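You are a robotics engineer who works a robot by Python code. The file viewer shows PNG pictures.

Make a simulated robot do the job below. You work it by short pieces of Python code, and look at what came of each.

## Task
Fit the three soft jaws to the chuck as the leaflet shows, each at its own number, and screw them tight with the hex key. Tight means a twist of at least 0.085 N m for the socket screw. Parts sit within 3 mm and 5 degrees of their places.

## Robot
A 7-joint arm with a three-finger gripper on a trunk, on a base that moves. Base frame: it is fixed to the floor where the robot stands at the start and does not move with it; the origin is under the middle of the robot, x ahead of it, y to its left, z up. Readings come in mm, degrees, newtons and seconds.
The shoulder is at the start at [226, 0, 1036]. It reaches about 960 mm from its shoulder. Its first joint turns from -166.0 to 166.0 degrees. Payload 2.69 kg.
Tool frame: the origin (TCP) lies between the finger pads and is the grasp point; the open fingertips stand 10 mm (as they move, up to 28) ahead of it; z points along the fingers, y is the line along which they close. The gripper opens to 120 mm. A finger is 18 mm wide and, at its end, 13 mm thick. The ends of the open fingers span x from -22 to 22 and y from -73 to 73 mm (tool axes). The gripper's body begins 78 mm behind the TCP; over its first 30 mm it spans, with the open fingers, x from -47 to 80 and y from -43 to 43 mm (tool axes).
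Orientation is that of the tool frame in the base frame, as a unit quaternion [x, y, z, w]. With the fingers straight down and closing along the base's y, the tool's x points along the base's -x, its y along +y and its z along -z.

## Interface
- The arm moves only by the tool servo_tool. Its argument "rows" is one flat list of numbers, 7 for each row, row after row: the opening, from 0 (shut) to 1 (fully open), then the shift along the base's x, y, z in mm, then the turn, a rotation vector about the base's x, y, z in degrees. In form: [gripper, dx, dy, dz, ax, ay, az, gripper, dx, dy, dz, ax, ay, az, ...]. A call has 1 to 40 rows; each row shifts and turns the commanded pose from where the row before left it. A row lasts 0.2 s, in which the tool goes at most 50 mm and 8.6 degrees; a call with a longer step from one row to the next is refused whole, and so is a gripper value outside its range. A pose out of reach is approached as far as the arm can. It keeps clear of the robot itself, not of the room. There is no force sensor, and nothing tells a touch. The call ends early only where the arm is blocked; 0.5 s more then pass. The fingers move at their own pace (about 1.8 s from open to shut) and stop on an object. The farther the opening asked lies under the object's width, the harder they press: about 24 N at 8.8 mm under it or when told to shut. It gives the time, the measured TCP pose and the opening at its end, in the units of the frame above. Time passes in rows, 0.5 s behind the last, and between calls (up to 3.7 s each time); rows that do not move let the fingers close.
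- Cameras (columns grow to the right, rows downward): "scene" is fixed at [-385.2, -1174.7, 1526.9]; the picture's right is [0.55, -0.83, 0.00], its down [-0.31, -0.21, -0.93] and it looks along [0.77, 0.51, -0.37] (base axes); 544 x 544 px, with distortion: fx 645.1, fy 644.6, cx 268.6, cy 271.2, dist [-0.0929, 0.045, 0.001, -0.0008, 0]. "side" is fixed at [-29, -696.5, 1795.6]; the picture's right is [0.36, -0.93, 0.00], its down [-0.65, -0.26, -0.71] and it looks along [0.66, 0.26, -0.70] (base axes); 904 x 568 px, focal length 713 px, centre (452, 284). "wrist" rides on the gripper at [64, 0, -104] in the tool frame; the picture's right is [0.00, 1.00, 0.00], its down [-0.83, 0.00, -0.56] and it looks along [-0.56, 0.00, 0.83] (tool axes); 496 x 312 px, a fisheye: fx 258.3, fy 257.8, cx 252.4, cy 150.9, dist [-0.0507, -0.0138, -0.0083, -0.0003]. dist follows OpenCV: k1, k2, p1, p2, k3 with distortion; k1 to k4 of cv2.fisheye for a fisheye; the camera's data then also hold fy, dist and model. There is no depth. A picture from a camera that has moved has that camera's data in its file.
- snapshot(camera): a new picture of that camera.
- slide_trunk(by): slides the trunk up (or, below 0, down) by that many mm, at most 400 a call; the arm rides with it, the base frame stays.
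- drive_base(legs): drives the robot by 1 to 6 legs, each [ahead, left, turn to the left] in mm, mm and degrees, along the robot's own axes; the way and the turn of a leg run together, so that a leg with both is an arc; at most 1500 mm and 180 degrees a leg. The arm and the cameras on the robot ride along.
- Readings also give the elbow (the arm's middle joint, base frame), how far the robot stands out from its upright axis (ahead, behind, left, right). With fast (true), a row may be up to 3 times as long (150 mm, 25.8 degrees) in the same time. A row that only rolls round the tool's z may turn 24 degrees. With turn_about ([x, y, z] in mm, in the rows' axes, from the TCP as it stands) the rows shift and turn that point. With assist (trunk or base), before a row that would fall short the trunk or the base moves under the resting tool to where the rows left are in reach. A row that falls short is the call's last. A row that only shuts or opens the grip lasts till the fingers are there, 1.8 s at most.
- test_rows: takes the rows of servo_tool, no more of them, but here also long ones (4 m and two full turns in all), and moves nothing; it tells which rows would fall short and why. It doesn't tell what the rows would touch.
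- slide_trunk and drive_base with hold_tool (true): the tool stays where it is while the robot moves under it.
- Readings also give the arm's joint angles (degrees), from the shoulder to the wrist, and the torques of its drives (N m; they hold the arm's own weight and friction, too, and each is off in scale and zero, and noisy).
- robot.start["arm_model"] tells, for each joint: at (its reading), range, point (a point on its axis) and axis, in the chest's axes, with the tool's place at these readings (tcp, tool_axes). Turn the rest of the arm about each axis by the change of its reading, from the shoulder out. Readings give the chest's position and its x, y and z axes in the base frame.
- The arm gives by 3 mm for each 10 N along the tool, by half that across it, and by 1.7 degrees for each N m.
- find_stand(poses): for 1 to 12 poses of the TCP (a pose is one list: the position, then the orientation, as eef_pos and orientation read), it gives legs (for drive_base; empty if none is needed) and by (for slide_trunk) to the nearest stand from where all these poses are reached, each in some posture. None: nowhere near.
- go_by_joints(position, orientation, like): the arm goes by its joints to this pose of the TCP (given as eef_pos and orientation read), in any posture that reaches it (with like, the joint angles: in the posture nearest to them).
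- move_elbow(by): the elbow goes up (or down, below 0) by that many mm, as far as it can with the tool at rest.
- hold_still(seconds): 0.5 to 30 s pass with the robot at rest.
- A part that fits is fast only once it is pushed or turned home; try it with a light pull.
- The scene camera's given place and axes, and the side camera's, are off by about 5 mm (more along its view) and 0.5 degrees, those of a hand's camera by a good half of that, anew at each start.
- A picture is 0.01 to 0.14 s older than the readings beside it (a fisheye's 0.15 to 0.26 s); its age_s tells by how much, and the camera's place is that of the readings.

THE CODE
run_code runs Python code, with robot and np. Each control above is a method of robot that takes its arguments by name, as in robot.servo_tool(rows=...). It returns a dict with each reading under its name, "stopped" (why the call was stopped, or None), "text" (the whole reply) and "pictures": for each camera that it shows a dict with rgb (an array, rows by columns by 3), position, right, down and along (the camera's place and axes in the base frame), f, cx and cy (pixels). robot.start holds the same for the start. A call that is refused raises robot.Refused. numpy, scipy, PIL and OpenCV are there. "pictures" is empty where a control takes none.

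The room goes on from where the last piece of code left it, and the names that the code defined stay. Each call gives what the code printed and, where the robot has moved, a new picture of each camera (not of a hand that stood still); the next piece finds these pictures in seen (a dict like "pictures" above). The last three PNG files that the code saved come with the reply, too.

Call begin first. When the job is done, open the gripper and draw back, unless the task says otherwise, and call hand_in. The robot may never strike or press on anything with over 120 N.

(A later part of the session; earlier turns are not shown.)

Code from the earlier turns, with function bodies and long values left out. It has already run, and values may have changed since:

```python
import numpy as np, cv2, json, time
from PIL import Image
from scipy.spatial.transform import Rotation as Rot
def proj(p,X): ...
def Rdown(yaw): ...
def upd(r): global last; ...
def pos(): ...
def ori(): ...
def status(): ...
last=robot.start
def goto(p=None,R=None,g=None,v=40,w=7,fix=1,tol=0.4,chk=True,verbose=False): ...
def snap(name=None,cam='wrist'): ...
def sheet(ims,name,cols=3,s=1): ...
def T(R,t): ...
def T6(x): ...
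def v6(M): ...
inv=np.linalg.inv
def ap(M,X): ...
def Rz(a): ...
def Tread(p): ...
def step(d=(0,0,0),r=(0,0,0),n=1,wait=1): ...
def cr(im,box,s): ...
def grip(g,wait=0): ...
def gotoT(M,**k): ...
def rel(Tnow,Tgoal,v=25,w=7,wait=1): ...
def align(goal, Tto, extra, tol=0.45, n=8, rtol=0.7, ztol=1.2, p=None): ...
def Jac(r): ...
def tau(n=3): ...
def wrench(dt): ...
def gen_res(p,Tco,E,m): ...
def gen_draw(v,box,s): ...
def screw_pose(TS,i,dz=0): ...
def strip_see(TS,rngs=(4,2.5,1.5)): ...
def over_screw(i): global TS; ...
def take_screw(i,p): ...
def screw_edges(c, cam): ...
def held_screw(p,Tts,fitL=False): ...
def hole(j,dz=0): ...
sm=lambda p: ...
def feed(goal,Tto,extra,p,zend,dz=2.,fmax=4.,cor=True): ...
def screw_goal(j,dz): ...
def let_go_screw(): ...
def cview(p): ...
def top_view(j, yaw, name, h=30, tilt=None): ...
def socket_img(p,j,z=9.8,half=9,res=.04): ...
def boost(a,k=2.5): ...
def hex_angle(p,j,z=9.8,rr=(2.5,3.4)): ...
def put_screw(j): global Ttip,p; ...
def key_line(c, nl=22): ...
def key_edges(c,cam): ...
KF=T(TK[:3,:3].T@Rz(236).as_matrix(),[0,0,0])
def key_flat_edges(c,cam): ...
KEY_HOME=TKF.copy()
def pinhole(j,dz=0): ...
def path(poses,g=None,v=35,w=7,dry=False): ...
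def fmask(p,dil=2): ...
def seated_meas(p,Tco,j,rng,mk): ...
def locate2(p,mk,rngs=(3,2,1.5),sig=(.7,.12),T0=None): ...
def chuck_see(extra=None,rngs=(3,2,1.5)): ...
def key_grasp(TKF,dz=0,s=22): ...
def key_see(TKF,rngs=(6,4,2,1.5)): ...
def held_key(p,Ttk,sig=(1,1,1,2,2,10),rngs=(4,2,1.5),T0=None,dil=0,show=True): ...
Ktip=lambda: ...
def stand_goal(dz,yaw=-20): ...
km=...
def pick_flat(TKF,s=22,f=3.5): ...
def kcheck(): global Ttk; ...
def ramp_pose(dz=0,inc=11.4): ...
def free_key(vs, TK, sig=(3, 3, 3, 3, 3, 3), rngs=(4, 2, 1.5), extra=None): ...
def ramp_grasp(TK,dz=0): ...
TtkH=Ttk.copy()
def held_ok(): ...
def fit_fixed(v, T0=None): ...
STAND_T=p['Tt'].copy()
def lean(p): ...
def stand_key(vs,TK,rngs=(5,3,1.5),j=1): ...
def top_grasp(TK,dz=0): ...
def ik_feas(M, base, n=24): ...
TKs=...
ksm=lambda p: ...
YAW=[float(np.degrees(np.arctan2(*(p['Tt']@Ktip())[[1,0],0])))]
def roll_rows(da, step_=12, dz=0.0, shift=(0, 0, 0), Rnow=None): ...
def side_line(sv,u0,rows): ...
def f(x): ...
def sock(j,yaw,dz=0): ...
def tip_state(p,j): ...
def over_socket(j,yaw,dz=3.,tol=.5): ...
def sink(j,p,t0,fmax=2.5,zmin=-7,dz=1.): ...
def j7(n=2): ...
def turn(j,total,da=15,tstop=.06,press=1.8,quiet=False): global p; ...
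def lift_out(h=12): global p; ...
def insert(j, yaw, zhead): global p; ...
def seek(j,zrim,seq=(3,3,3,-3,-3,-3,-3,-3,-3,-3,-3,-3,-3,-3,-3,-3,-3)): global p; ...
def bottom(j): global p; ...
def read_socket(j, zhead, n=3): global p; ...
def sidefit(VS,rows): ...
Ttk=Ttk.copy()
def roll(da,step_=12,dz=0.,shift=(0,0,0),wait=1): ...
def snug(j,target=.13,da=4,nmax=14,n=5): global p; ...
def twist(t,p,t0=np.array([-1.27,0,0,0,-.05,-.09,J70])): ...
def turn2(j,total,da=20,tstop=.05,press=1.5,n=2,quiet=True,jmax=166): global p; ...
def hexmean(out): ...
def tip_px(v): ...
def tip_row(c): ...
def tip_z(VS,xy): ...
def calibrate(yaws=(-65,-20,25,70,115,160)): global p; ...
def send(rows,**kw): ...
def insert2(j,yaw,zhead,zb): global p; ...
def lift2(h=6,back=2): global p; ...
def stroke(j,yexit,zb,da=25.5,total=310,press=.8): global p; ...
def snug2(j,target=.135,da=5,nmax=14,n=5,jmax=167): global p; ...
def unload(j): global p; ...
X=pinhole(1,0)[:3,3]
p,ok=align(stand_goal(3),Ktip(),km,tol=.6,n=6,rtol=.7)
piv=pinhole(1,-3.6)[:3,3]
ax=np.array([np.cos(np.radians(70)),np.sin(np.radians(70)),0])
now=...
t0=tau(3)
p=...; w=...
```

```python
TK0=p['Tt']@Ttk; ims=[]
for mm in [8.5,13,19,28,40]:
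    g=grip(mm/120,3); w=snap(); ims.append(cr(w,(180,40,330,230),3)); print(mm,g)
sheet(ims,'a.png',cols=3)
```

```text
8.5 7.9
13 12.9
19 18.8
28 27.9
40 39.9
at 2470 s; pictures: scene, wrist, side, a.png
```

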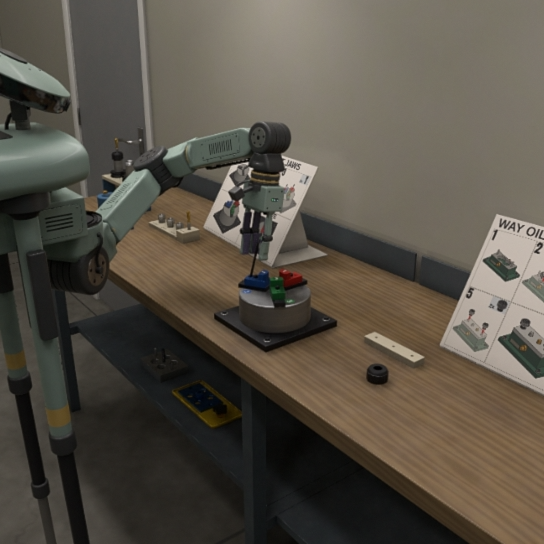

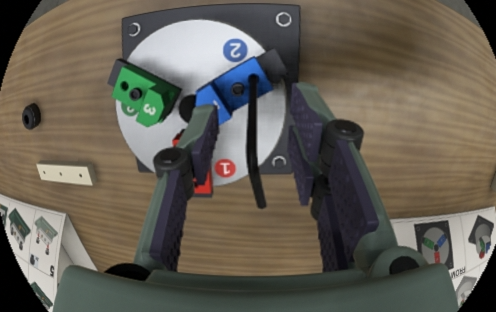

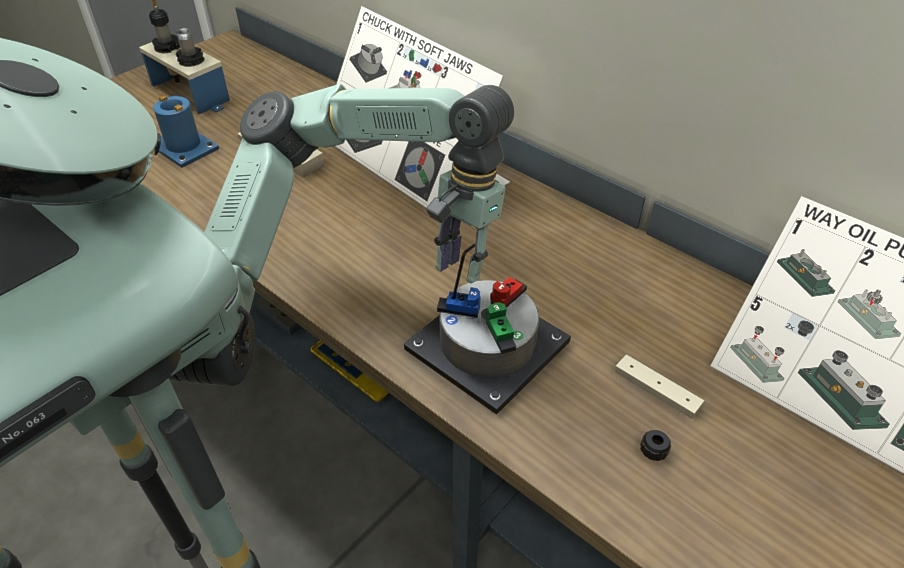

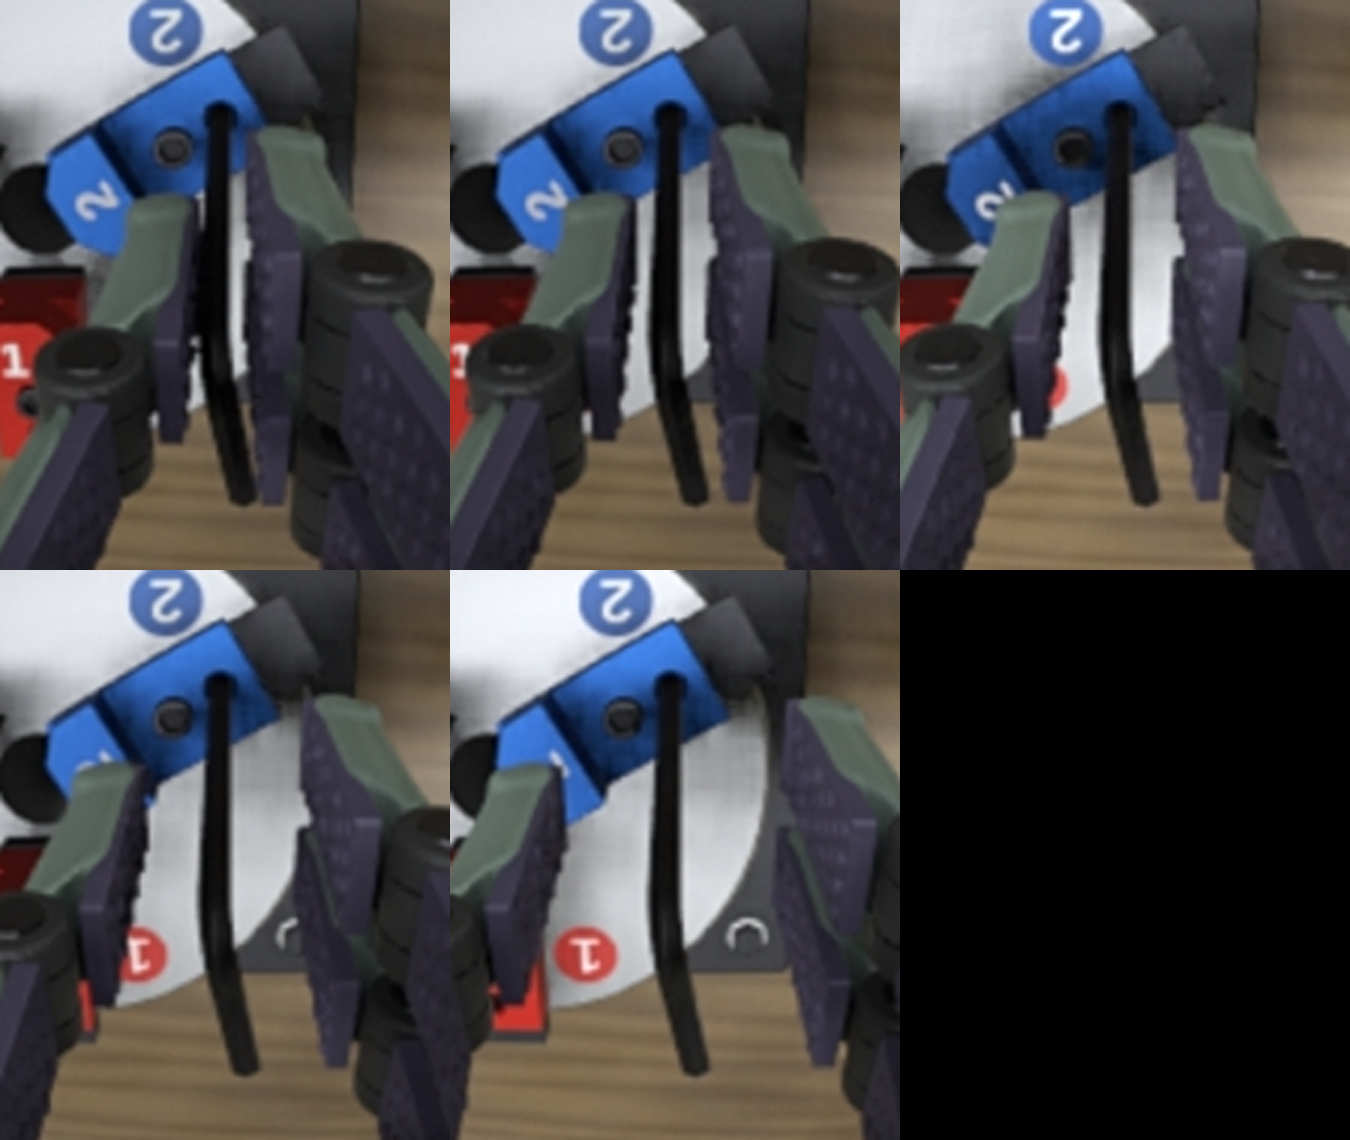

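```python
TKs_old=TKs.copy(); SV=[]
v=chuck_see(ksm); SV.append(v); zt=v['Tt'][:3,2]
step(-zt*30,n=4); SV.append(chuck_see(ksm))
step(-zt*30,n=4); SV.append(chuck_see(ksm))
step(np.r_[Rz(70).apply([45,0,0])[:2],10],n=5); SV.append(chuck_see(ksm))
TKs=stand_key(SV,TKs_old); print(TKs.round(3)); print(v6(inv(stand_goal(0))@TKs))
sheet([gen_draw(v,(150,10,350,230),3) for v in SV],'a.png',cols=2)
def side_grasp(TK,dz=0,s=42,zk=22.): return TK@KF@T(Rdown(0),[s,0,zk+dz])
M=side_grasp(TKs); print(M.round(2)); print((inv(M)@TKs).round(2))
for b in [(243,-64,-19.8),(180,-70,-20),(109,-82,-20),(90,-120,-20)]: print(b,ik_feas(M,b),ik_feas(side_grasp(TKs,50),b))
status()
```

```text
key: corner, tip, short end [[-6.6, 50.1, 107.1], [-30.9, 50.9, 17.9], [24.9, 55.7, 98.6]] [54, 58, 59, 44] 0.52
[[   0.95    0.19    0.24  737.83]
 [  -0.17    0.98   -0.1  -423.62]
 [  -0.26    0.05    0.96 1065.18]
 [   0.      0.      0.      1.  ]]
[23.36 -1.45 81.7   1.76 15.15  9.38]
[[   0.24   -0.95   -0.19  731.77]
 [  -0.1     0.17   -0.98 -397.93]
 [   0.96    0.26   -0.05 1025.8 ]
 [   0.      0.      0.      1.  ]]
[[-0. -0.  1. 42.]
 [-1.  0.  0.  0.]
 [-0. -1.  0. 22.]
 [ 0.  0.  0.  1.]]
(243, -64, -19.8) (np.float64(8.6), array([-83., 109.,  97., 138., -34.,  32., 107.])) (np.float64(10.3), array([-33.,  23.,  10., 137.,  76.,  94.,   6.]))
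(180, -70, -20) (np.float64(20.0), array([-80.,  96.,  93., 127.,  -7.,  35.,  81.])) (np.float64(21.9), array([-87.,  97.,  93., 125.,  -6.,  43.,  81.]))
(109, -82, -20) (np.float64(33.8), array([-48.,  40.,  36., 113.,  71.,  80.,  22.])) (np.float64(36.1), array([-61.,  45.,  45., 111.,  61.,  78.,  27.]))
(90, -120, -20) (np.float64(37.9), array([-62.,  48.,  49., 109.,  59.,  75.,  29.])) (np.float64(41.1), array([-72.,  56.,  58., 106.,  47.,  73.,  37.]))
t 2476.5 pos [759.3, -383.0, 1122.1] q [0.175, 0.982, 0.013, -0.076] gap 39.9 
 J [-38.4, 114.3, 61.0, 97.4, 50.4, 115.1, 104.9] tau [-1.22, 13.79, -7.32, -3.99, -0.24, 0.01, 0.06] elbow [773.1, -67.5, 1203.8] base [243.2, -64.3, -19.8]
at 2477 s; pictures: scene, wrist, side, a.png
```

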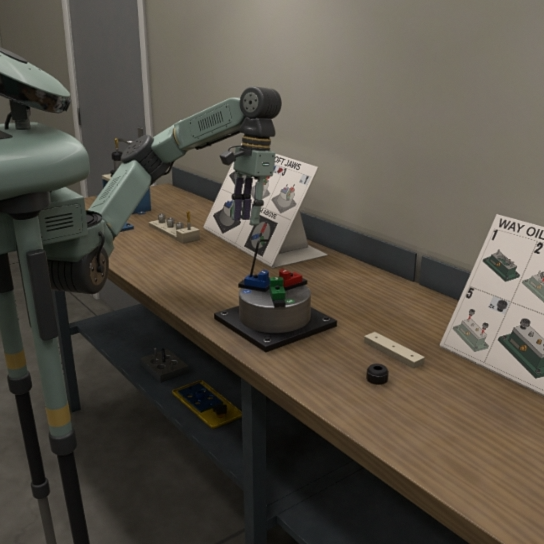

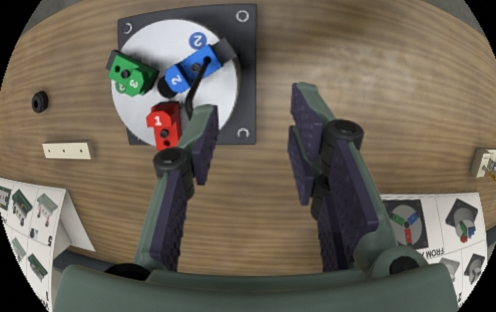

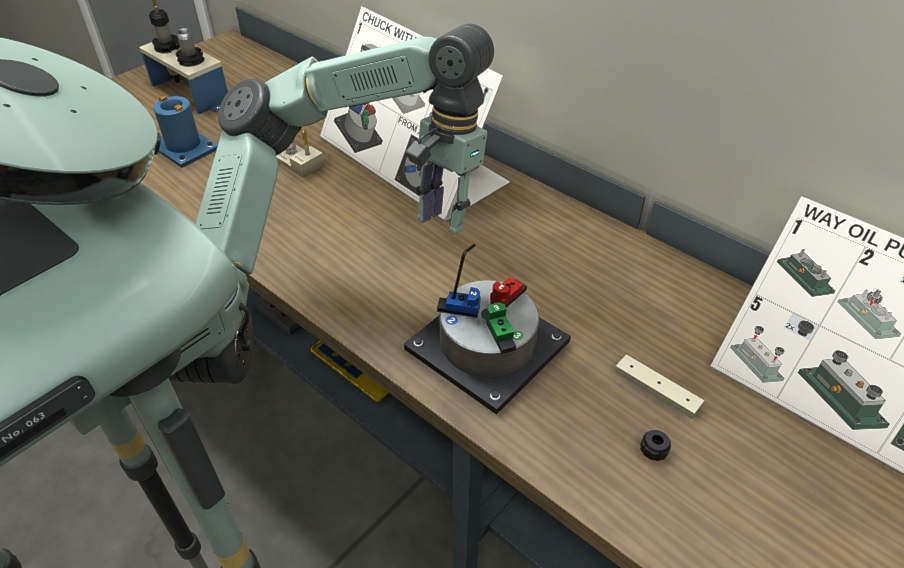

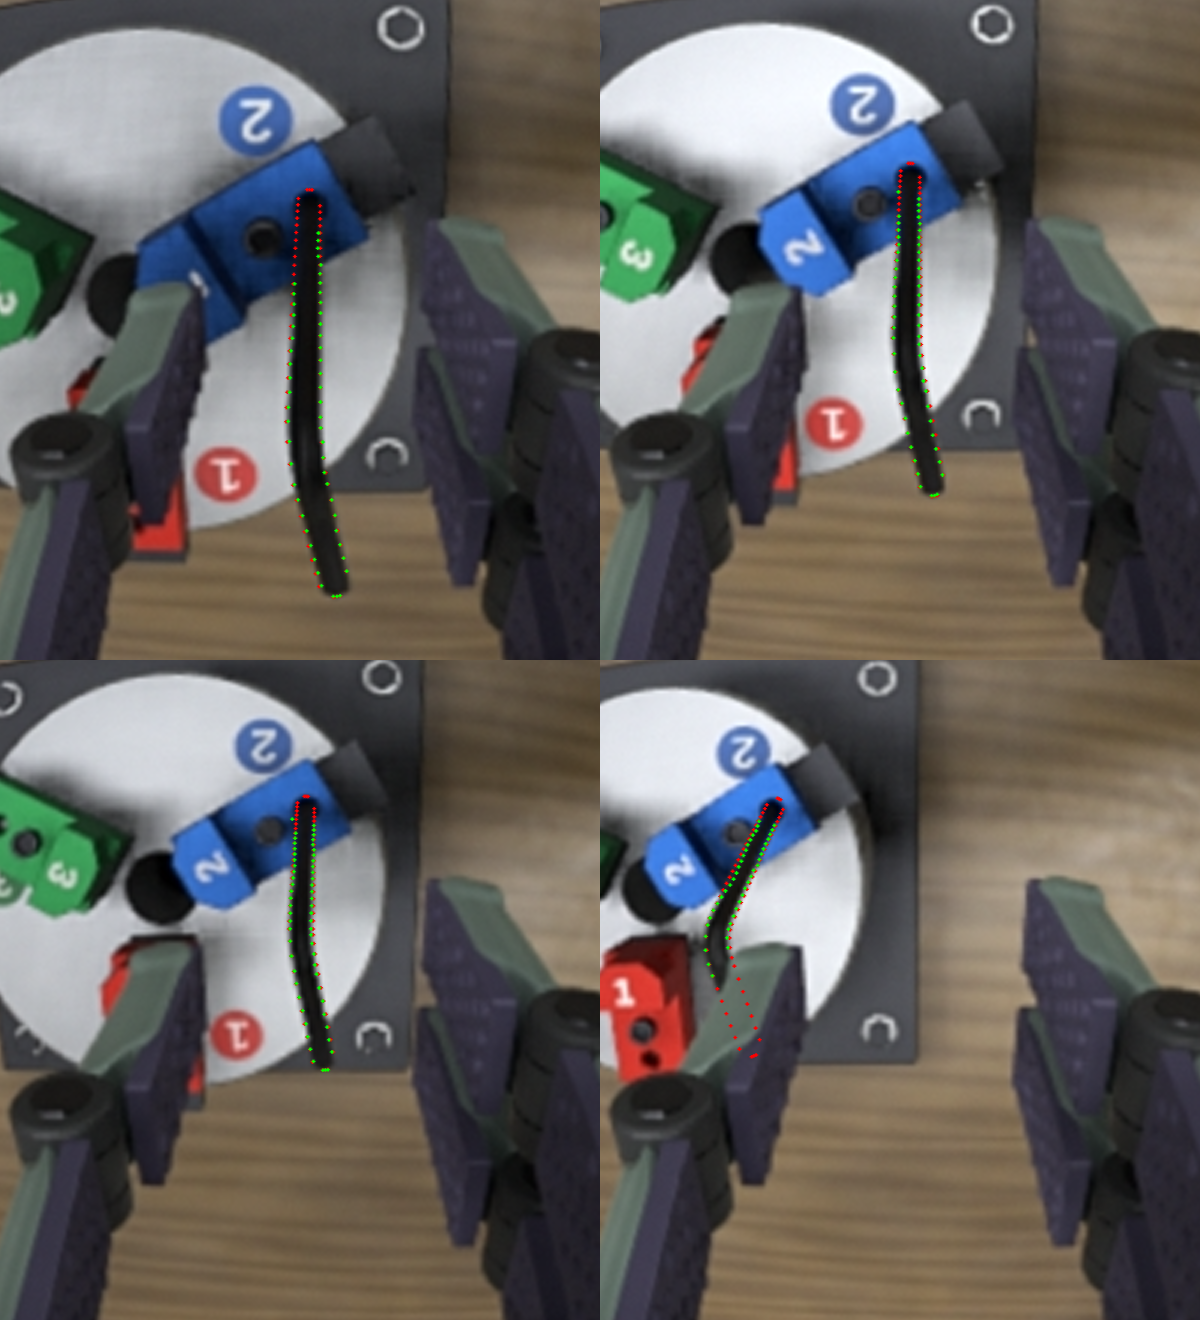

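```python
step((-10,10,50),n=3); gotoT(T(Rdown(-20),pos()),v=20,w=5,fix=0); roll(95,12); status()
r=upd(robot.drive_base(legs=[[-120,-62,0]])); print(r['stopped']); status()
goto([730,-350,1150],Rdown(78),v=25,w=5,fix=0); status()
v=chuck_see(ksm); print(v6(inv(Tread(v))@v['Tt']),v['q'])
```

```text
t 2480.2 pos [743.8, -360.5, 1174.0] q [-0.611, 0.792, 0.0, 0.002] gap 39.9 
 J [-47.2, 124.0, 55.6, 99.5, 47.7, 111.8, 13.3] tau [-0.93, 10.46, -6.29, -5.51, 0.01, -0.02, 0.1] elbow [726.1, -34.3, 1256.0] base [243.2, -64.3, -19.8]
None
t 2481.9 pos [612.1, -378.3, 1174.9] q [-0.608, 0.794, -0.001, 0.0] gap 39.9 
 J [-47.2, 123.7, 55.6, 99.6, 47.7, 111.7, 13.5] tau [-1.2, 10.98, -6.52, -5.18, -0.03, -0.07, 0.08] elbow [590.8, -54.5, 1251.9] base [112.5, -82.8, -19.9]
t 2483.4 pos [728.5, -350.3, 1150.2] q [-0.628, 0.778, 0.001, -0.001] gap 39.9 
 J [-46.4, 118.4, 63.8, 87.9, 59.5, 114.2, 27.5] tau [-1.89, 14.71, -7.52, -3.66, 0.05, -0.16, 0.03] elbow [614.3, -47.0, 1223.7] base [112.1, -82.9, -19.9]
[-0.69  0.9   0.1  -0.04  0.13  0.09] (57, 8, 0.182)
at 2484 s; pictures: scene, wrist, side
```

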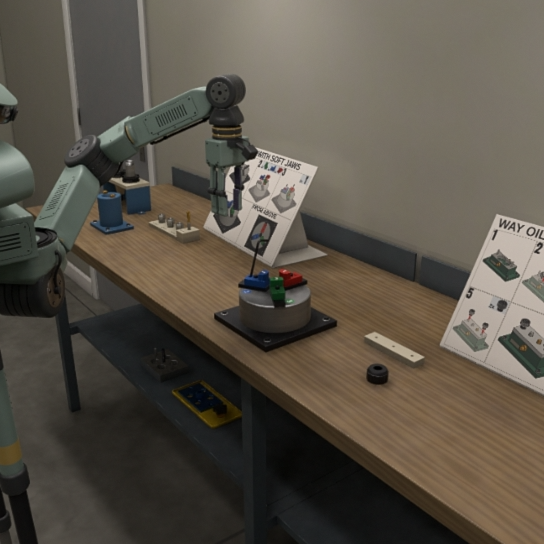

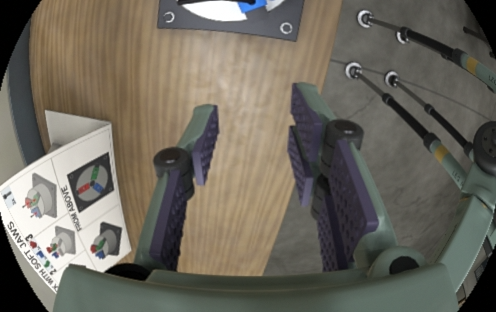

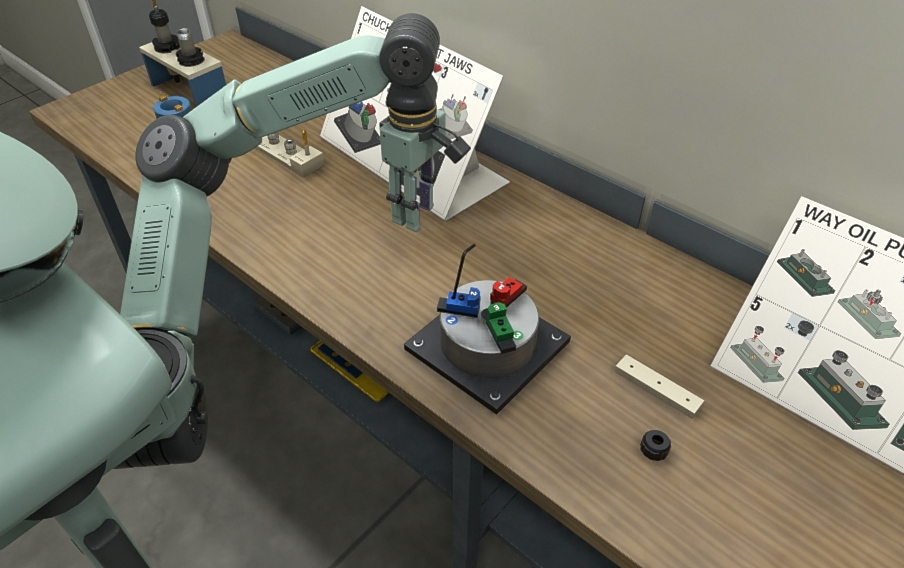

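```python
Mpre=side_grasp(TKs,60); Rp=Rot.from_matrix(Mpre[:3,:3]); R0=ori(); p0=pos(); dR=(Rp*R0.inv()).as_rotvec(); print(Mpre[:3,3],np.degrees(np.linalg.norm(dR)))
for f_,z_ in [(.33,1120),(.55,1095),(.75,1070),(.9,1048),(1,Mpre[2,3])]:
    pp=p0+(Mpre[:3,3]-p0)*min(1,f_*1.5); pp[2]=z_
    ok=goto(pp,Rot.from_rotvec(dR*f_)*R0,v=12,w=4,fix=0); status()
    if not ok: break
    if last['elbow'][2]<1060: upd(robot.move_elbow(by=float(1120-last['elbow'][2]))); status()
```

```text
[ 743.16 -339.1  1028.9 ] 88.3620319619048
t 2485.8 pos [737.7, -343.9, 1119.0] q [-0.638, 0.729, -0.132, -0.209] gap 39.9 
 J [-56.8, 101.4, 55.9, 95.5, 54.9, 98.5, 24.1] tau [-0.59, 16.18, -8.36, -2.13, -0.56, -0.77, 0.11] elbow [622.1, 27.7, 1130.6] base [112.1, -82.9, -19.9]
t 2488.0 pos [740.1, -340.2, 1095.3] q [-0.619, 0.672, -0.215, -0.345] gap 39.9 
 J [-62.0, 87.0, 54.1, 101.7, 53.3, 88.1, 24.5] tau [-1.6, 15.69, -8.25, -0.76, -0.75, -1.09, 0.06] elbow [610.3, 63.4, 1043.2] base [112.1, -82.9, -19.9]
t 2488.9 pos [740.2, -340.2, 1095.8] q [-0.619, 0.672, -0.215, -0.345] gap 39.9 
 J [-69.0, 99.0, 65.2, 101.6, 40.9, 77.9, 34.1] tau [-1.29, 14.22, -9.04, -2.37, -0.9, -0.96, 0.03] elbow [579.1, 87.1, 1108.3] base [112.1, -82.9, -19.9]
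t 2490.4 pos [743.0, -339.2, 1067.8] q [-0.588, 0.601, -0.286, -0.459] gap 39.9 
 J [-72.9, 84.6, 66.5, 106.7, 39.6, 69.0, 36.7] tau [-1.44, 14.93, -9.02, -0.47, -1.17, -1.08, 0.1] elbow [567.8, 109.6, 1019.0] base [112.1, -82.9, -19.9]
t 2491.5 pos [742.8, -339.6, 1067.9] q [-0.59, 0.6, -0.287, -0.458] gap 39.9 
 J [-78.0, 102.1, 79.6, 106.6, 18.4, 60.2, 54.0] tau [-1.22, 13.54, -9.6, -2.94, -1.17, -0.62, 0.0] elbow [536.7, 119.7, 1119.7] base [112.1, -82.9, -19.9]
t 2492.7 pos [742.9, -339.0, 1049.7] q [0.556, -0.54, 0.335, 0.536] gap 39.9 
 J [-79.7, 90.8, 81.9, 109.4, 16.1, 55.4, 58.7] tau [-1.07, 13.91, -9.7, -0.74, -1.29, -0.61, 0.11] elbow [536.1, 135.2, 1050.4] base [112.1, -82.9, -19.9]
t 2493.5 pos [742.8, -339.2, 1050.1] q [0.555, -0.541, 0.334, 0.536] gap 39.9 
 J [-80.5, 102.3, 89.7, 109.3, 0.0, 53.9, 72.3] tau [-1.42, 13.17, -9.16, -2.06, -1.27, -0.27, 0.07] elbow [528.5, 133.0, 1115.0] base [112.1, -82.9, -19.9]
t 2494.5 pos [743.7, -338.9, 1029.7] q [0.531, -0.494, 0.365, 0.584] gap 39.9 
 J [-81.3, 93.8, 92.2, 110.8, -1.7, 51.7, 76.9] tau [-1.06, 14.23, -9.64, -1.1, -1.27, 0.07, 0.03] elbow [526.3, 140.4, 1059.9] base [112.1, -82.9, -19.9]
t 2495.5 pos [744.4, -338.7, 1029.9] q [0.532, -0.494, 0.364, 0.584] gap 39.9 
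 J [-80.2, 105.4, 100.1, 110.9, -18.2, 53.7, 90.8] tau [-1.28, 13.37, -9.42, -2.26, -1.26, 0.36, -0.01] elbow [527.8, 128.0, 1124.4] base [112.1, -82.9, -19.9]
at 2496 s; pictures: scene, wrist, side
```

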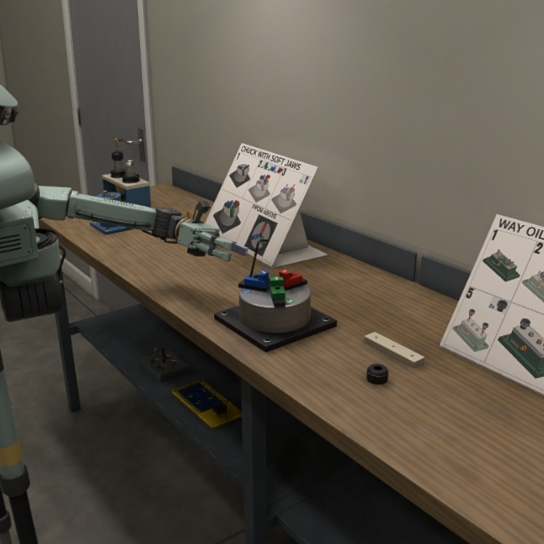

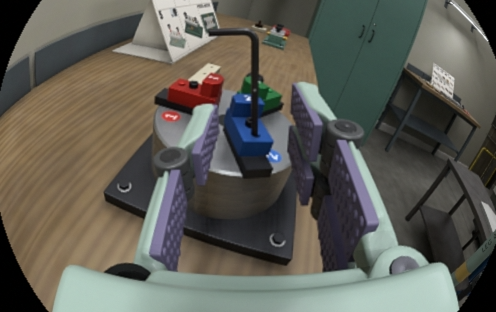

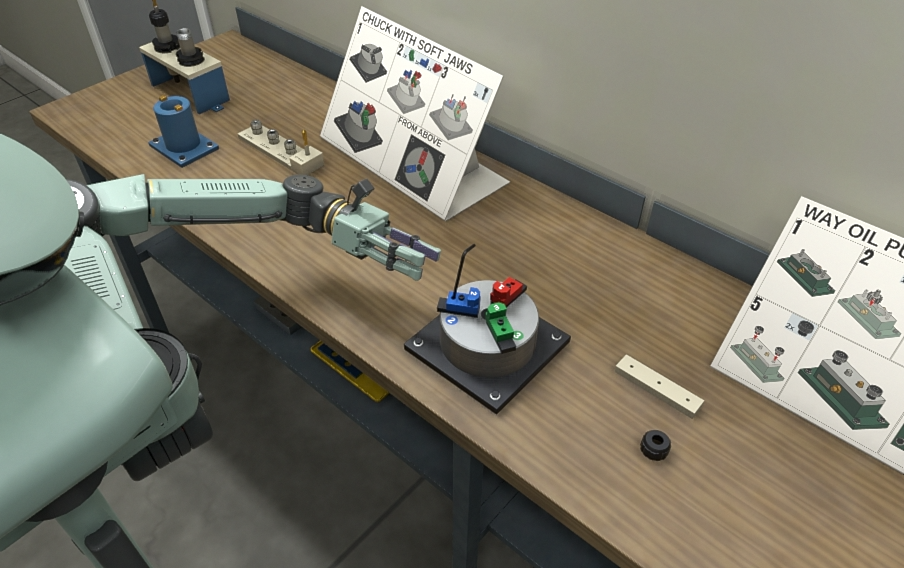

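```python
v1=chuck_see(ksm); print(v6(inv(Tread(v1))@v1['Tt']),v1['q'])
rel(v1['Tt'],side_grasp(TKs,25),v=8,w=3); v2=chuck_see(ksm); print(v6(inv(Tread(v2))@v2['Tt']),v2['q'])
TKa=stand_key([v1,v2],TKs); print(v6(inv(stand_goal(0))@TKa))
TKb=stand_key([v1,v2]+SV[:3],TKs); print(v6(inv(stand_goal(0))@TKb))
TKc=free_key([v1,v2]+SV[:3],TKb); print(v6(inv(stand_goal(0))@TKc))
sheet([gen_draw(v,(180,0,330,170),4) for v in [v1,v2]],'a.png',cols=2); status()
```

```text
[-0.72 -0.08  0.39 -0.02  0.    0.01] (76, 145, 0.212)
[-0.9   0.35 -0.73 -0.03 -0.01  0.02] (72, 150, 0.219)
key: corner, tip, short end [[-6.3, 47.5, 107.5], [-31.0, 51.7, 18.5], [24.6, 56.6, 99.4]] [50, 53] 0.16
[23.72 -4.14 82.07  4.76 15.02 15.38]
key: corner, tip, short end [[-6.8, 50.2, 107.7], [-30.7, 50.8, 18.4], [24.8, 55.7, 99.3]] [51, 51, 54, 59, 59] 0.41
[23.17 -1.41 82.3   1.66 14.88  9.29]
key in chuck frame [[-6.8, 50.3, 107.8], [-30.8, 50.5, 18.5], [24.9, 55.7, 99.3]] [55, 57, 62, 68, 68] 0.43
[23.23 -1.32 82.35  1.41 15.01  9.14]
t 2498.3 pos [737.6, -374.2, 1026.6] q [0.531, -0.495, 0.364, 0.583] gap 39.9 
 J [-77.1, 104.2, 99.6, 112.8, -18.3, 48.5, 91.1] tau [-1.4, 13.48, -9.28, -1.94, -1.25, 0.36, 0.06] elbow [545.3, 116.9, 1120.0] base [112.1, -82.9, -19.9]
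at 2498 s; pictures: scene, wrist, side, a.png
```

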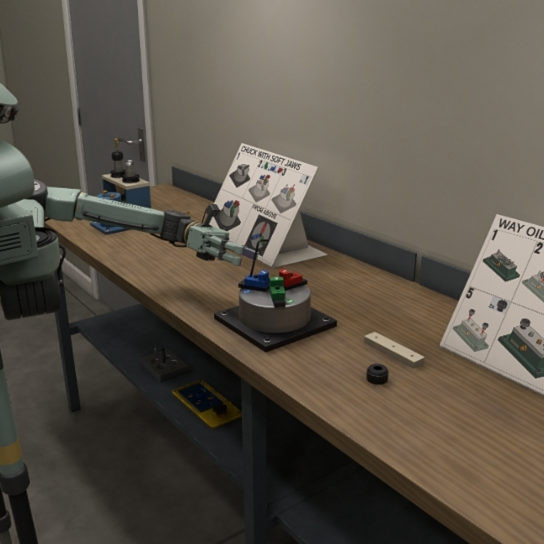

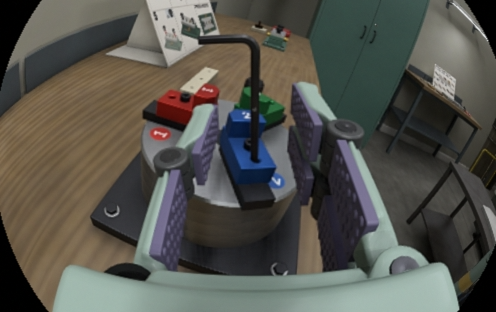

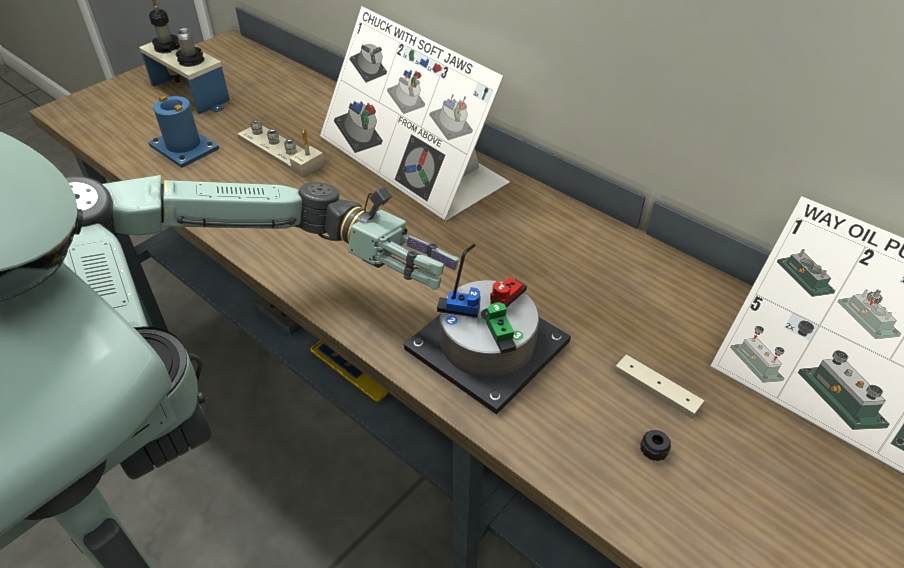

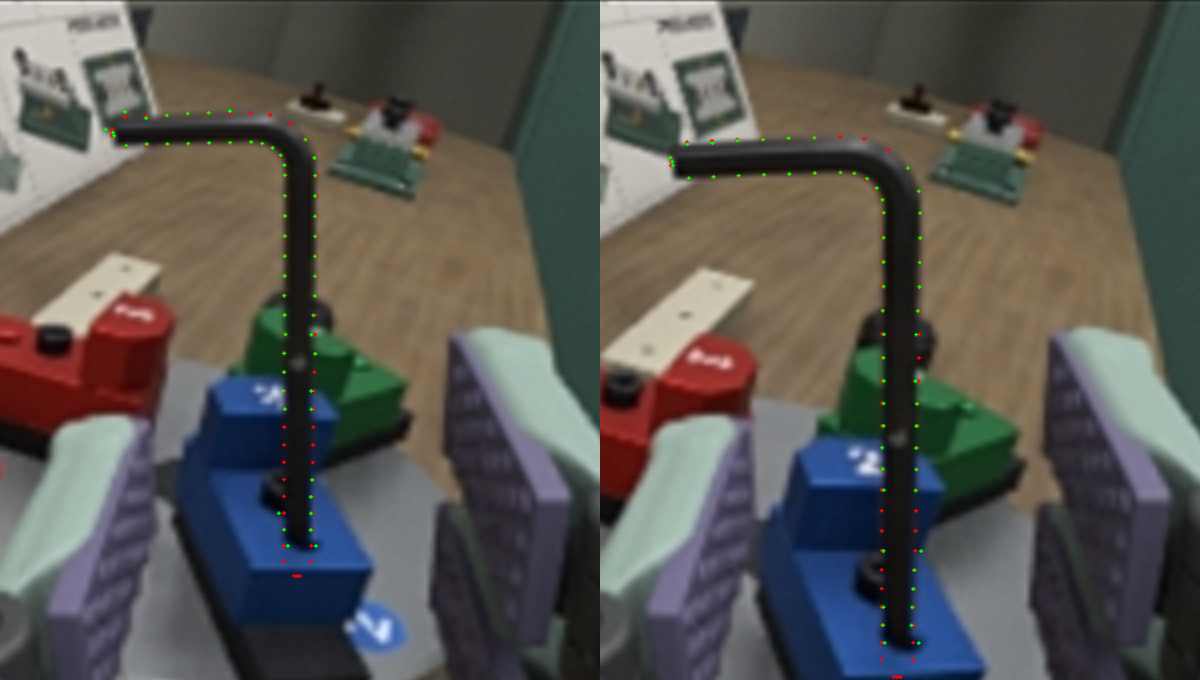

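```python
sv=snap(cam='side'); g=sv['rgb'].astype(float).mean(2)
for nm,K in [('a',TKa),('b',TKb)]:
    uv=proj(sv,ap(K,[[0,0,-10],[0,0,-80]])); o=[]
    for r in range(256,280,3):
        u=np.interp(r,uv[:,1]+.3,uv[:,0])-4.9; o.append(side_line(sv,round(u),[r])[0]-u)
    print(nm,np.round(o,2))
im=cr(sv,(440,230,490,310),12).copy()
for K,c in [(TKa,(255,0,0)),(TKb,(0,255,0))]:
    P=np.vstack([np.c_[np.zeros(12),np.zeros(12),np.linspace(-85,-8,12)],np.c_[np.linspace(8,33,5),np.zeros(5),np.zeros(5)]])
    for u,v_ in proj(sv,ap(K,P))+[-4.9,.3]: cv2.circle(im,(int((u-440+.5)*12),int((v_-230+.5)*12)),2,c,-1)
Image.fromarray(im).save('a.png')
```

```text
a [-0.73 -1.33 -1.43 -0.9  -1.07 -0.95 -0.71 -0.53]
b [ 0.54 -0.01  0.11  0.12  0.16 -0.05  0.03  0.07]
at 2498 s; pictures: a.png
```

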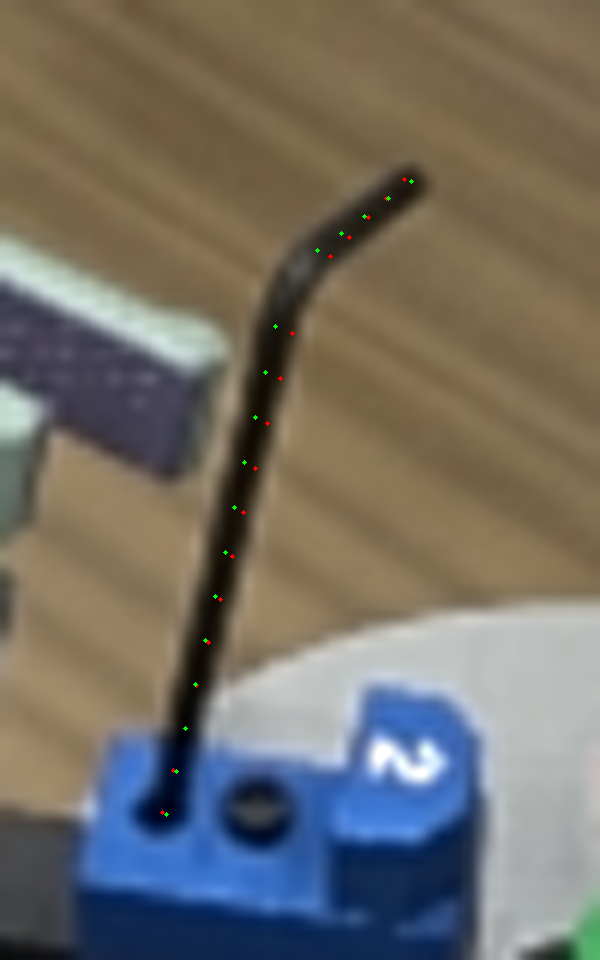

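```python
TKs=TKb; grip(24/120,1)
goal=side_grasp(TKs,0,41,21.8)@T6([0,.7,0,0,0,0])
v=chuck_see(ksm); rel(v['Tt'],goal@T6([0,0,-6,0,0,0]),v=5,w=3)
v,ok=align(goal,np.eye(4),ksm,tol=.7,n=6,rtol=.7,ztol=.6); print(ok,(inv(v['Tt'])@TKs).round(2))
t0=tau(3); ims=[cr(v,(180,20,330,210),3)]
for mm in [14,9,0]:
    g=grip(mm/120,2); w=chuck_see(ksm); ims.append(cr(w,(180,20,330,210),3)); print(mm,g,wrench(tau(2)-t0))
sheet(ims,'a.png',cols=4); status()
```

```text
e [ 0.21  0.34 -5.69 -0.07  0.1  -0.04] (60, 120, 0.214)
  e [ 0.47  0.4   0.21 -0.04  0.13 -0.03] (67, 120, 0.232)
True [[ 0.    0.    1.   40.48]
 [-1.    0.    0.   -1.09]
 [-0.   -1.    0.   21.68]
 [ 0.    0.    0.    1.  ]]
14 14.1 [ 0.07  0.   -0.   -0.    0.   -0.02]
9 8.8 [ 0.37  0.02  0.06  0.01 -0.   -0.09]
0 6.1 [ 2.01 -0.3   0.05  0.01 -0.09 -0.01]
t 2512.3 pos [731.7, -397.3, 1028.2] q [0.528, -0.495, 0.368, 0.584] gap 6.1 
 J [-74.7, 104.0, 99.1, 114.0, -19.7, 44.8, 92.3] tau [-0.98, 13.22, -9.3, -0.9, -1.17, 0.82, -0.03] elbow [555.7, 108.2, 1119.0] base [112.1, -82.9, -19.9]
at 2512 s; pictures: scene, wrist, side, a.png
```

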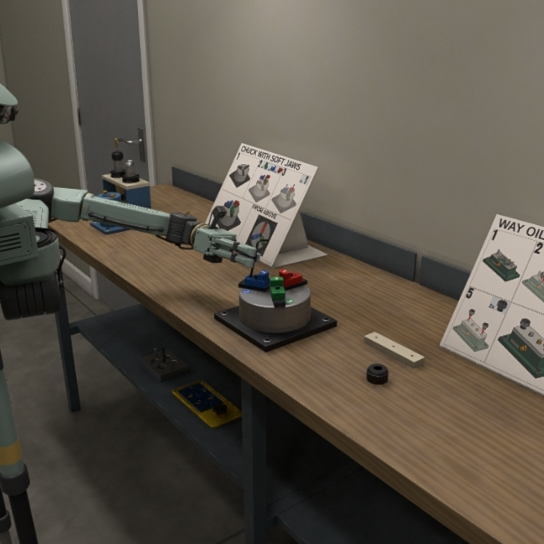

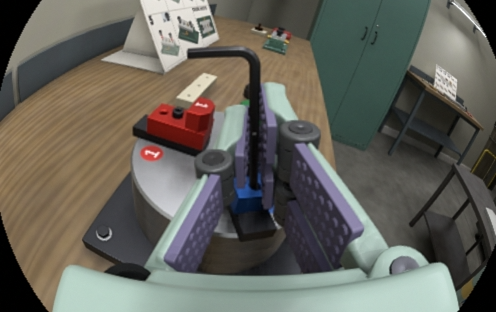

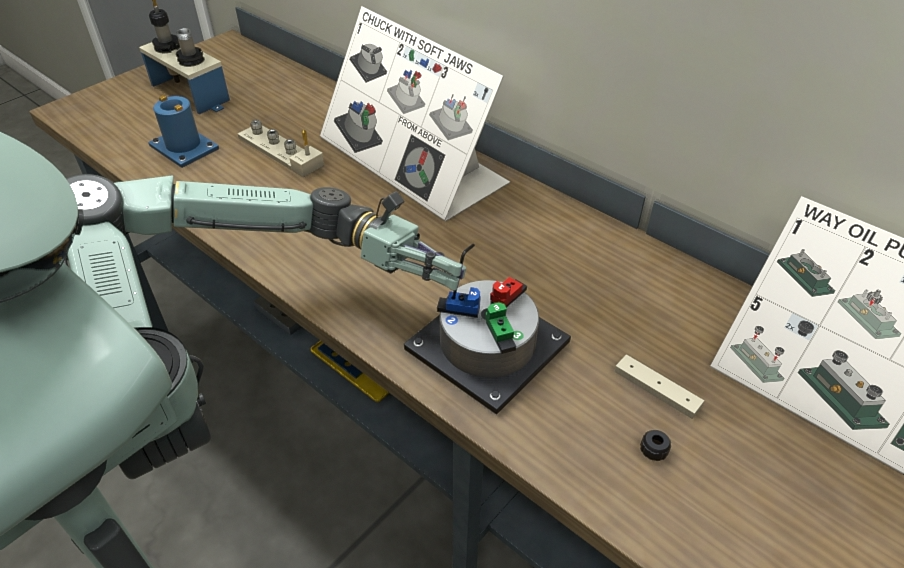

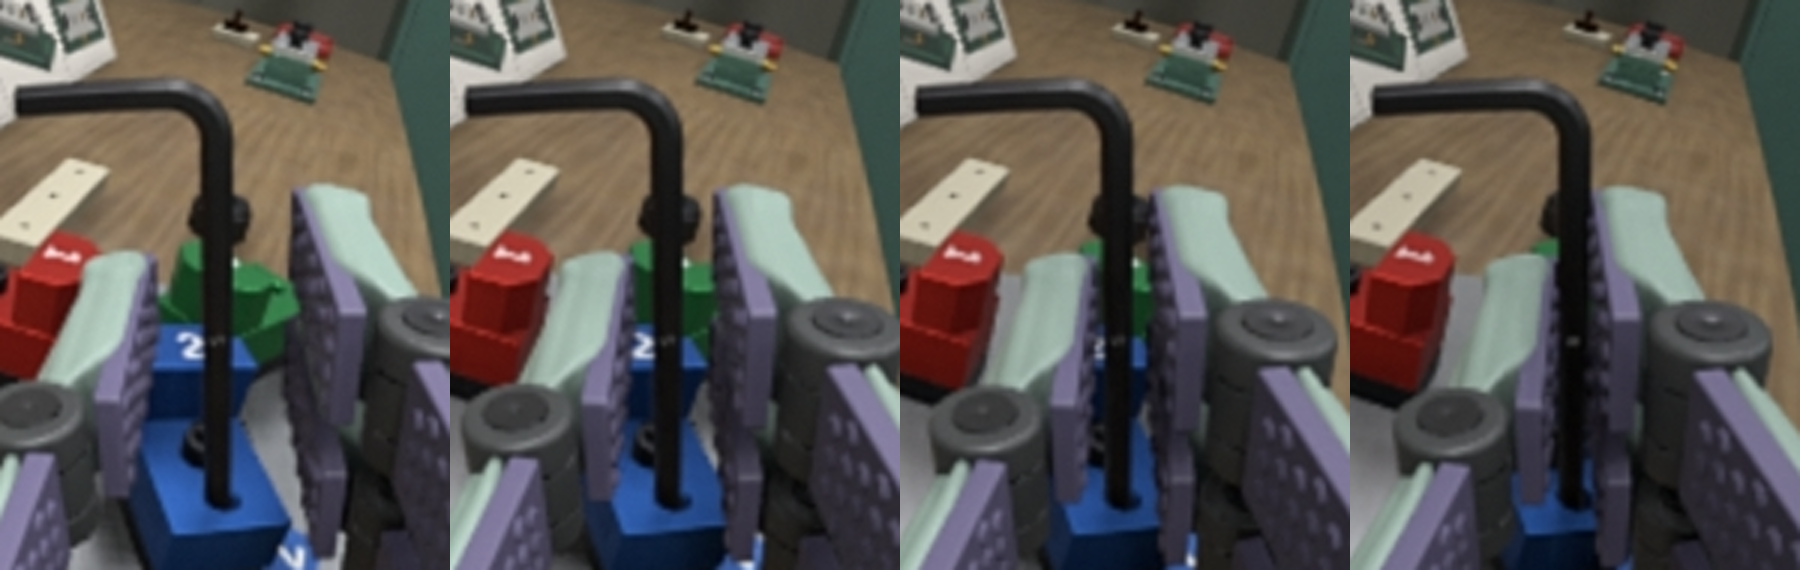

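```python
xa=w['Tt'][:3,0]; ya=w['Tt'][:3,1]
step(-ya*1.2); print(wrench(tau(2)-t0))
for i in range(5):
    step(xa*2.5,n=2); f_=wrench(tau(2)-t0); print(f_,last['finger_gap'])
    if np.linalg.norm(f_[:3])>6: break
else:
    step(xa*20,n=6)
v=chuck_see(ksm)
Tk2=np.array([[0,0,1,40.5],[-1,0,0,0],[0,-1,0,21.7],[0,0,0,1.]])
Tk2=held_key(v,Tk2,sig=(1,1,1,3,3,5))
sheet([gen_draw(v,(180,20,330,210),4)],'a.png',cols=1); status()
```

```text
[-1.48 -1.5  -0.16  0.01  0.1  -0.17]
[-2.34 -2.42 -0.65 -0.06  0.14 -0.1 ] 6.1
[-2.95 -1.14 -0.1   0.    0.07  0.25] 6.1
[-0.66 -0.03  0.55  0.01  0.05 -0.02] 6.1
[-0.2  -0.05 -0.2   0.03  0.01  0.01] 6.1
[-0.88  0.24 -0.14  0.01 -0.01  0.17] 6.1
key: corner [40.4   0.22 22.68] tip [-52.09  -0.41  21.64] short end [ 40.66 -32.84  19.71] 49 0.26
t 2525.9 pos [739.9, -401.2, 1058.4] q [0.53, -0.494, 0.368, 0.583] gap 6.1 
 J [-74.1, 107.3, 96.6, 111.9, -21.9, 46.2, 89.6] tau [-1.27, 13.2, -9.42, -2.52, -1.24, 0.33, 0.06] elbow [553.3, 102.2, 1140.1] base [112.1, -82.9, -19.9]
at 2526 s; pictures: scene, wrist, side, a.png
```

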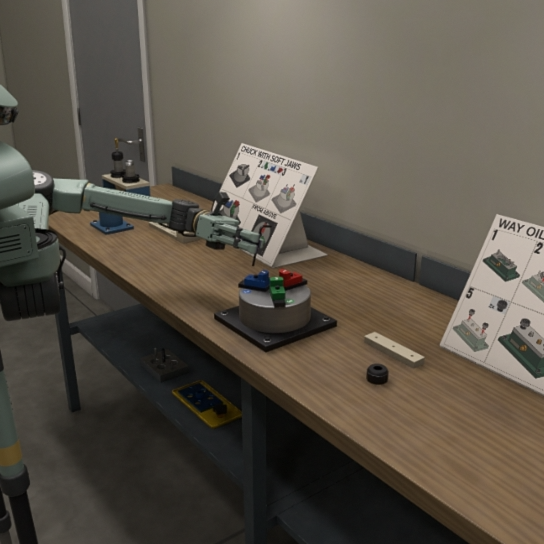

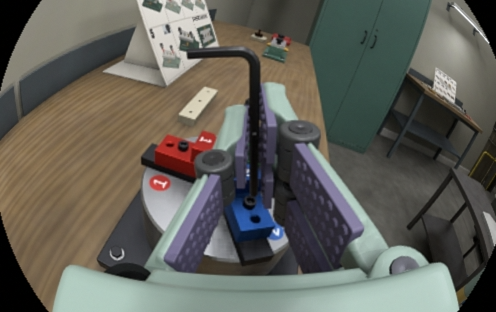

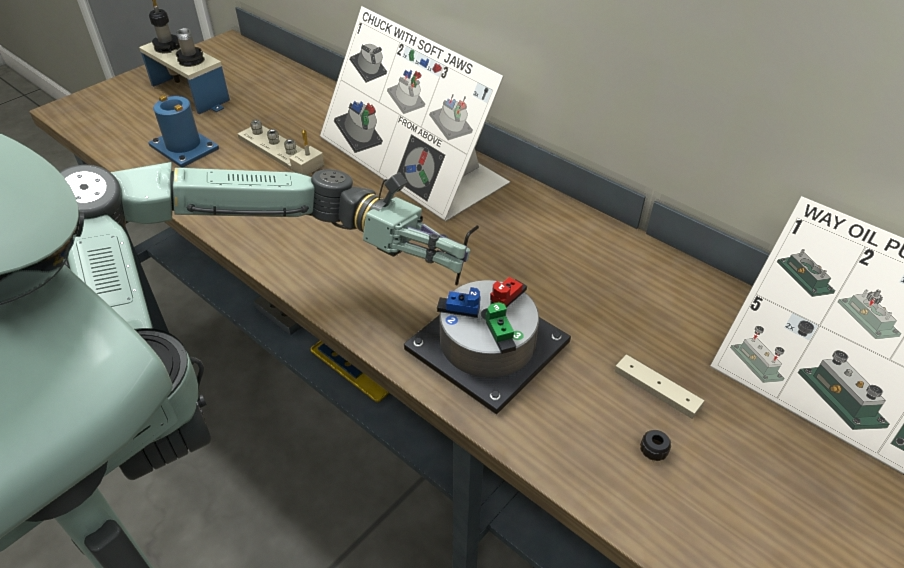

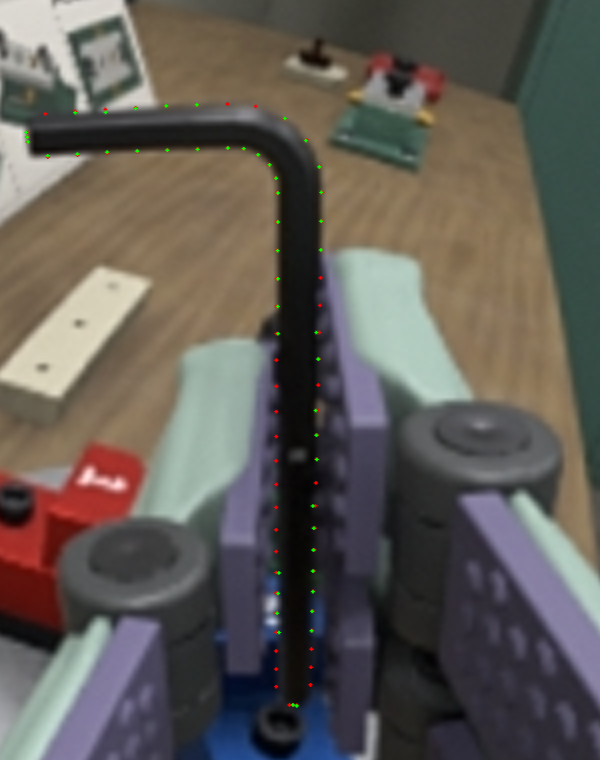

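```python
HOME_T=KEY_HOME@T(Rdown(0),[40.5,0,22.2]); print(HOME_T.round(2))
R0=ori(); R1=Rdown(100); dR=(R1*R0.inv()).as_rotvec(); ims=[]
for f_,pp in [(0,(752,-345,1062)),(.3,(762,-300,1050)),(.6,(766,-265,1020)),(1,(764,-242,975))]:
    ok=goto(pp,Rot.from_rotvec(dR*f_)*R0,v=6,w=2.5,fix=0); status(); w=snap(); ims.append(cr(w,(170,20,330,230),2))
    if not ok or last['finger_gap']<4.5: break
    if last['elbow'][2]<1060: upd(robot.move_elbow(by=float(1120-last['elbow'][2]))); status()
sheet(ims,'a.png',cols=4)
```

```text
[[   0.57    0.82    0.    763.05]
 [   0.82   -0.57    0.   -238.82]
 [   0.      0.     -1.    904.32]
 [   0.      0.      0.      1.  ]]
t 2528.6 pos [752.2, -346.4, 1061.3] q [0.529, -0.495, 0.367, 0.584] gap 6.1 
 J [-79.4, 107.6, 97.3, 109.1, -20.1, 54.4, 88.5] tau [-1.01, 13.24, -9.05, -3.03, -1.32, 0.35, 0.01] elbow [530.6, 120.4, 1141.3] base [112.1, -82.9, -19.9]
t 2532.1 pos [762.6, -297.8, 1052.5] q [0.644, -0.572, 0.271, 0.429] gap 6.1 
 J [-82.4, 106.1, 81.8, 104.9, 17.9, 62.1, 52.0] tau [-1.63, 14.12, -9.52, -3.2, -1.36, -0.53, 0.07] elbow [513.7, 130.2, 1135.3] base [112.1, -82.9, -19.9]
t 2535.1 pos [765.0, -265.3, 1018.4] q [0.719, -0.628, 0.159, 0.252] gap 6.1 
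 J [-79.3, 110.3, 77.9, 104.4, 40.0, 74.0, 36.3] tau [-1.01, 14.08, -9.1, -4.18, -0.84, -0.59, 0.06] elbow [521.2, 110.5, 1161.5] base [112.1, -82.9, -19.9]
t 2538.4 pos [764.5, -241.4, 975.3] q [0.766, -0.643, 0.003, 0.0] gap 6.1 
 J [-67.5, 111.6, 77.7, 107.5, 65.9, 94.3, 16.8] tau [-1.74, 13.52, -8.28, -3.94, 0.07, -0.18, 0.11] elbow [573.6, 64.6, 1165.0] base [112.1, -82.9, -19.9]
at 2538 s; pictures: scene, wrist, side, a.png
```

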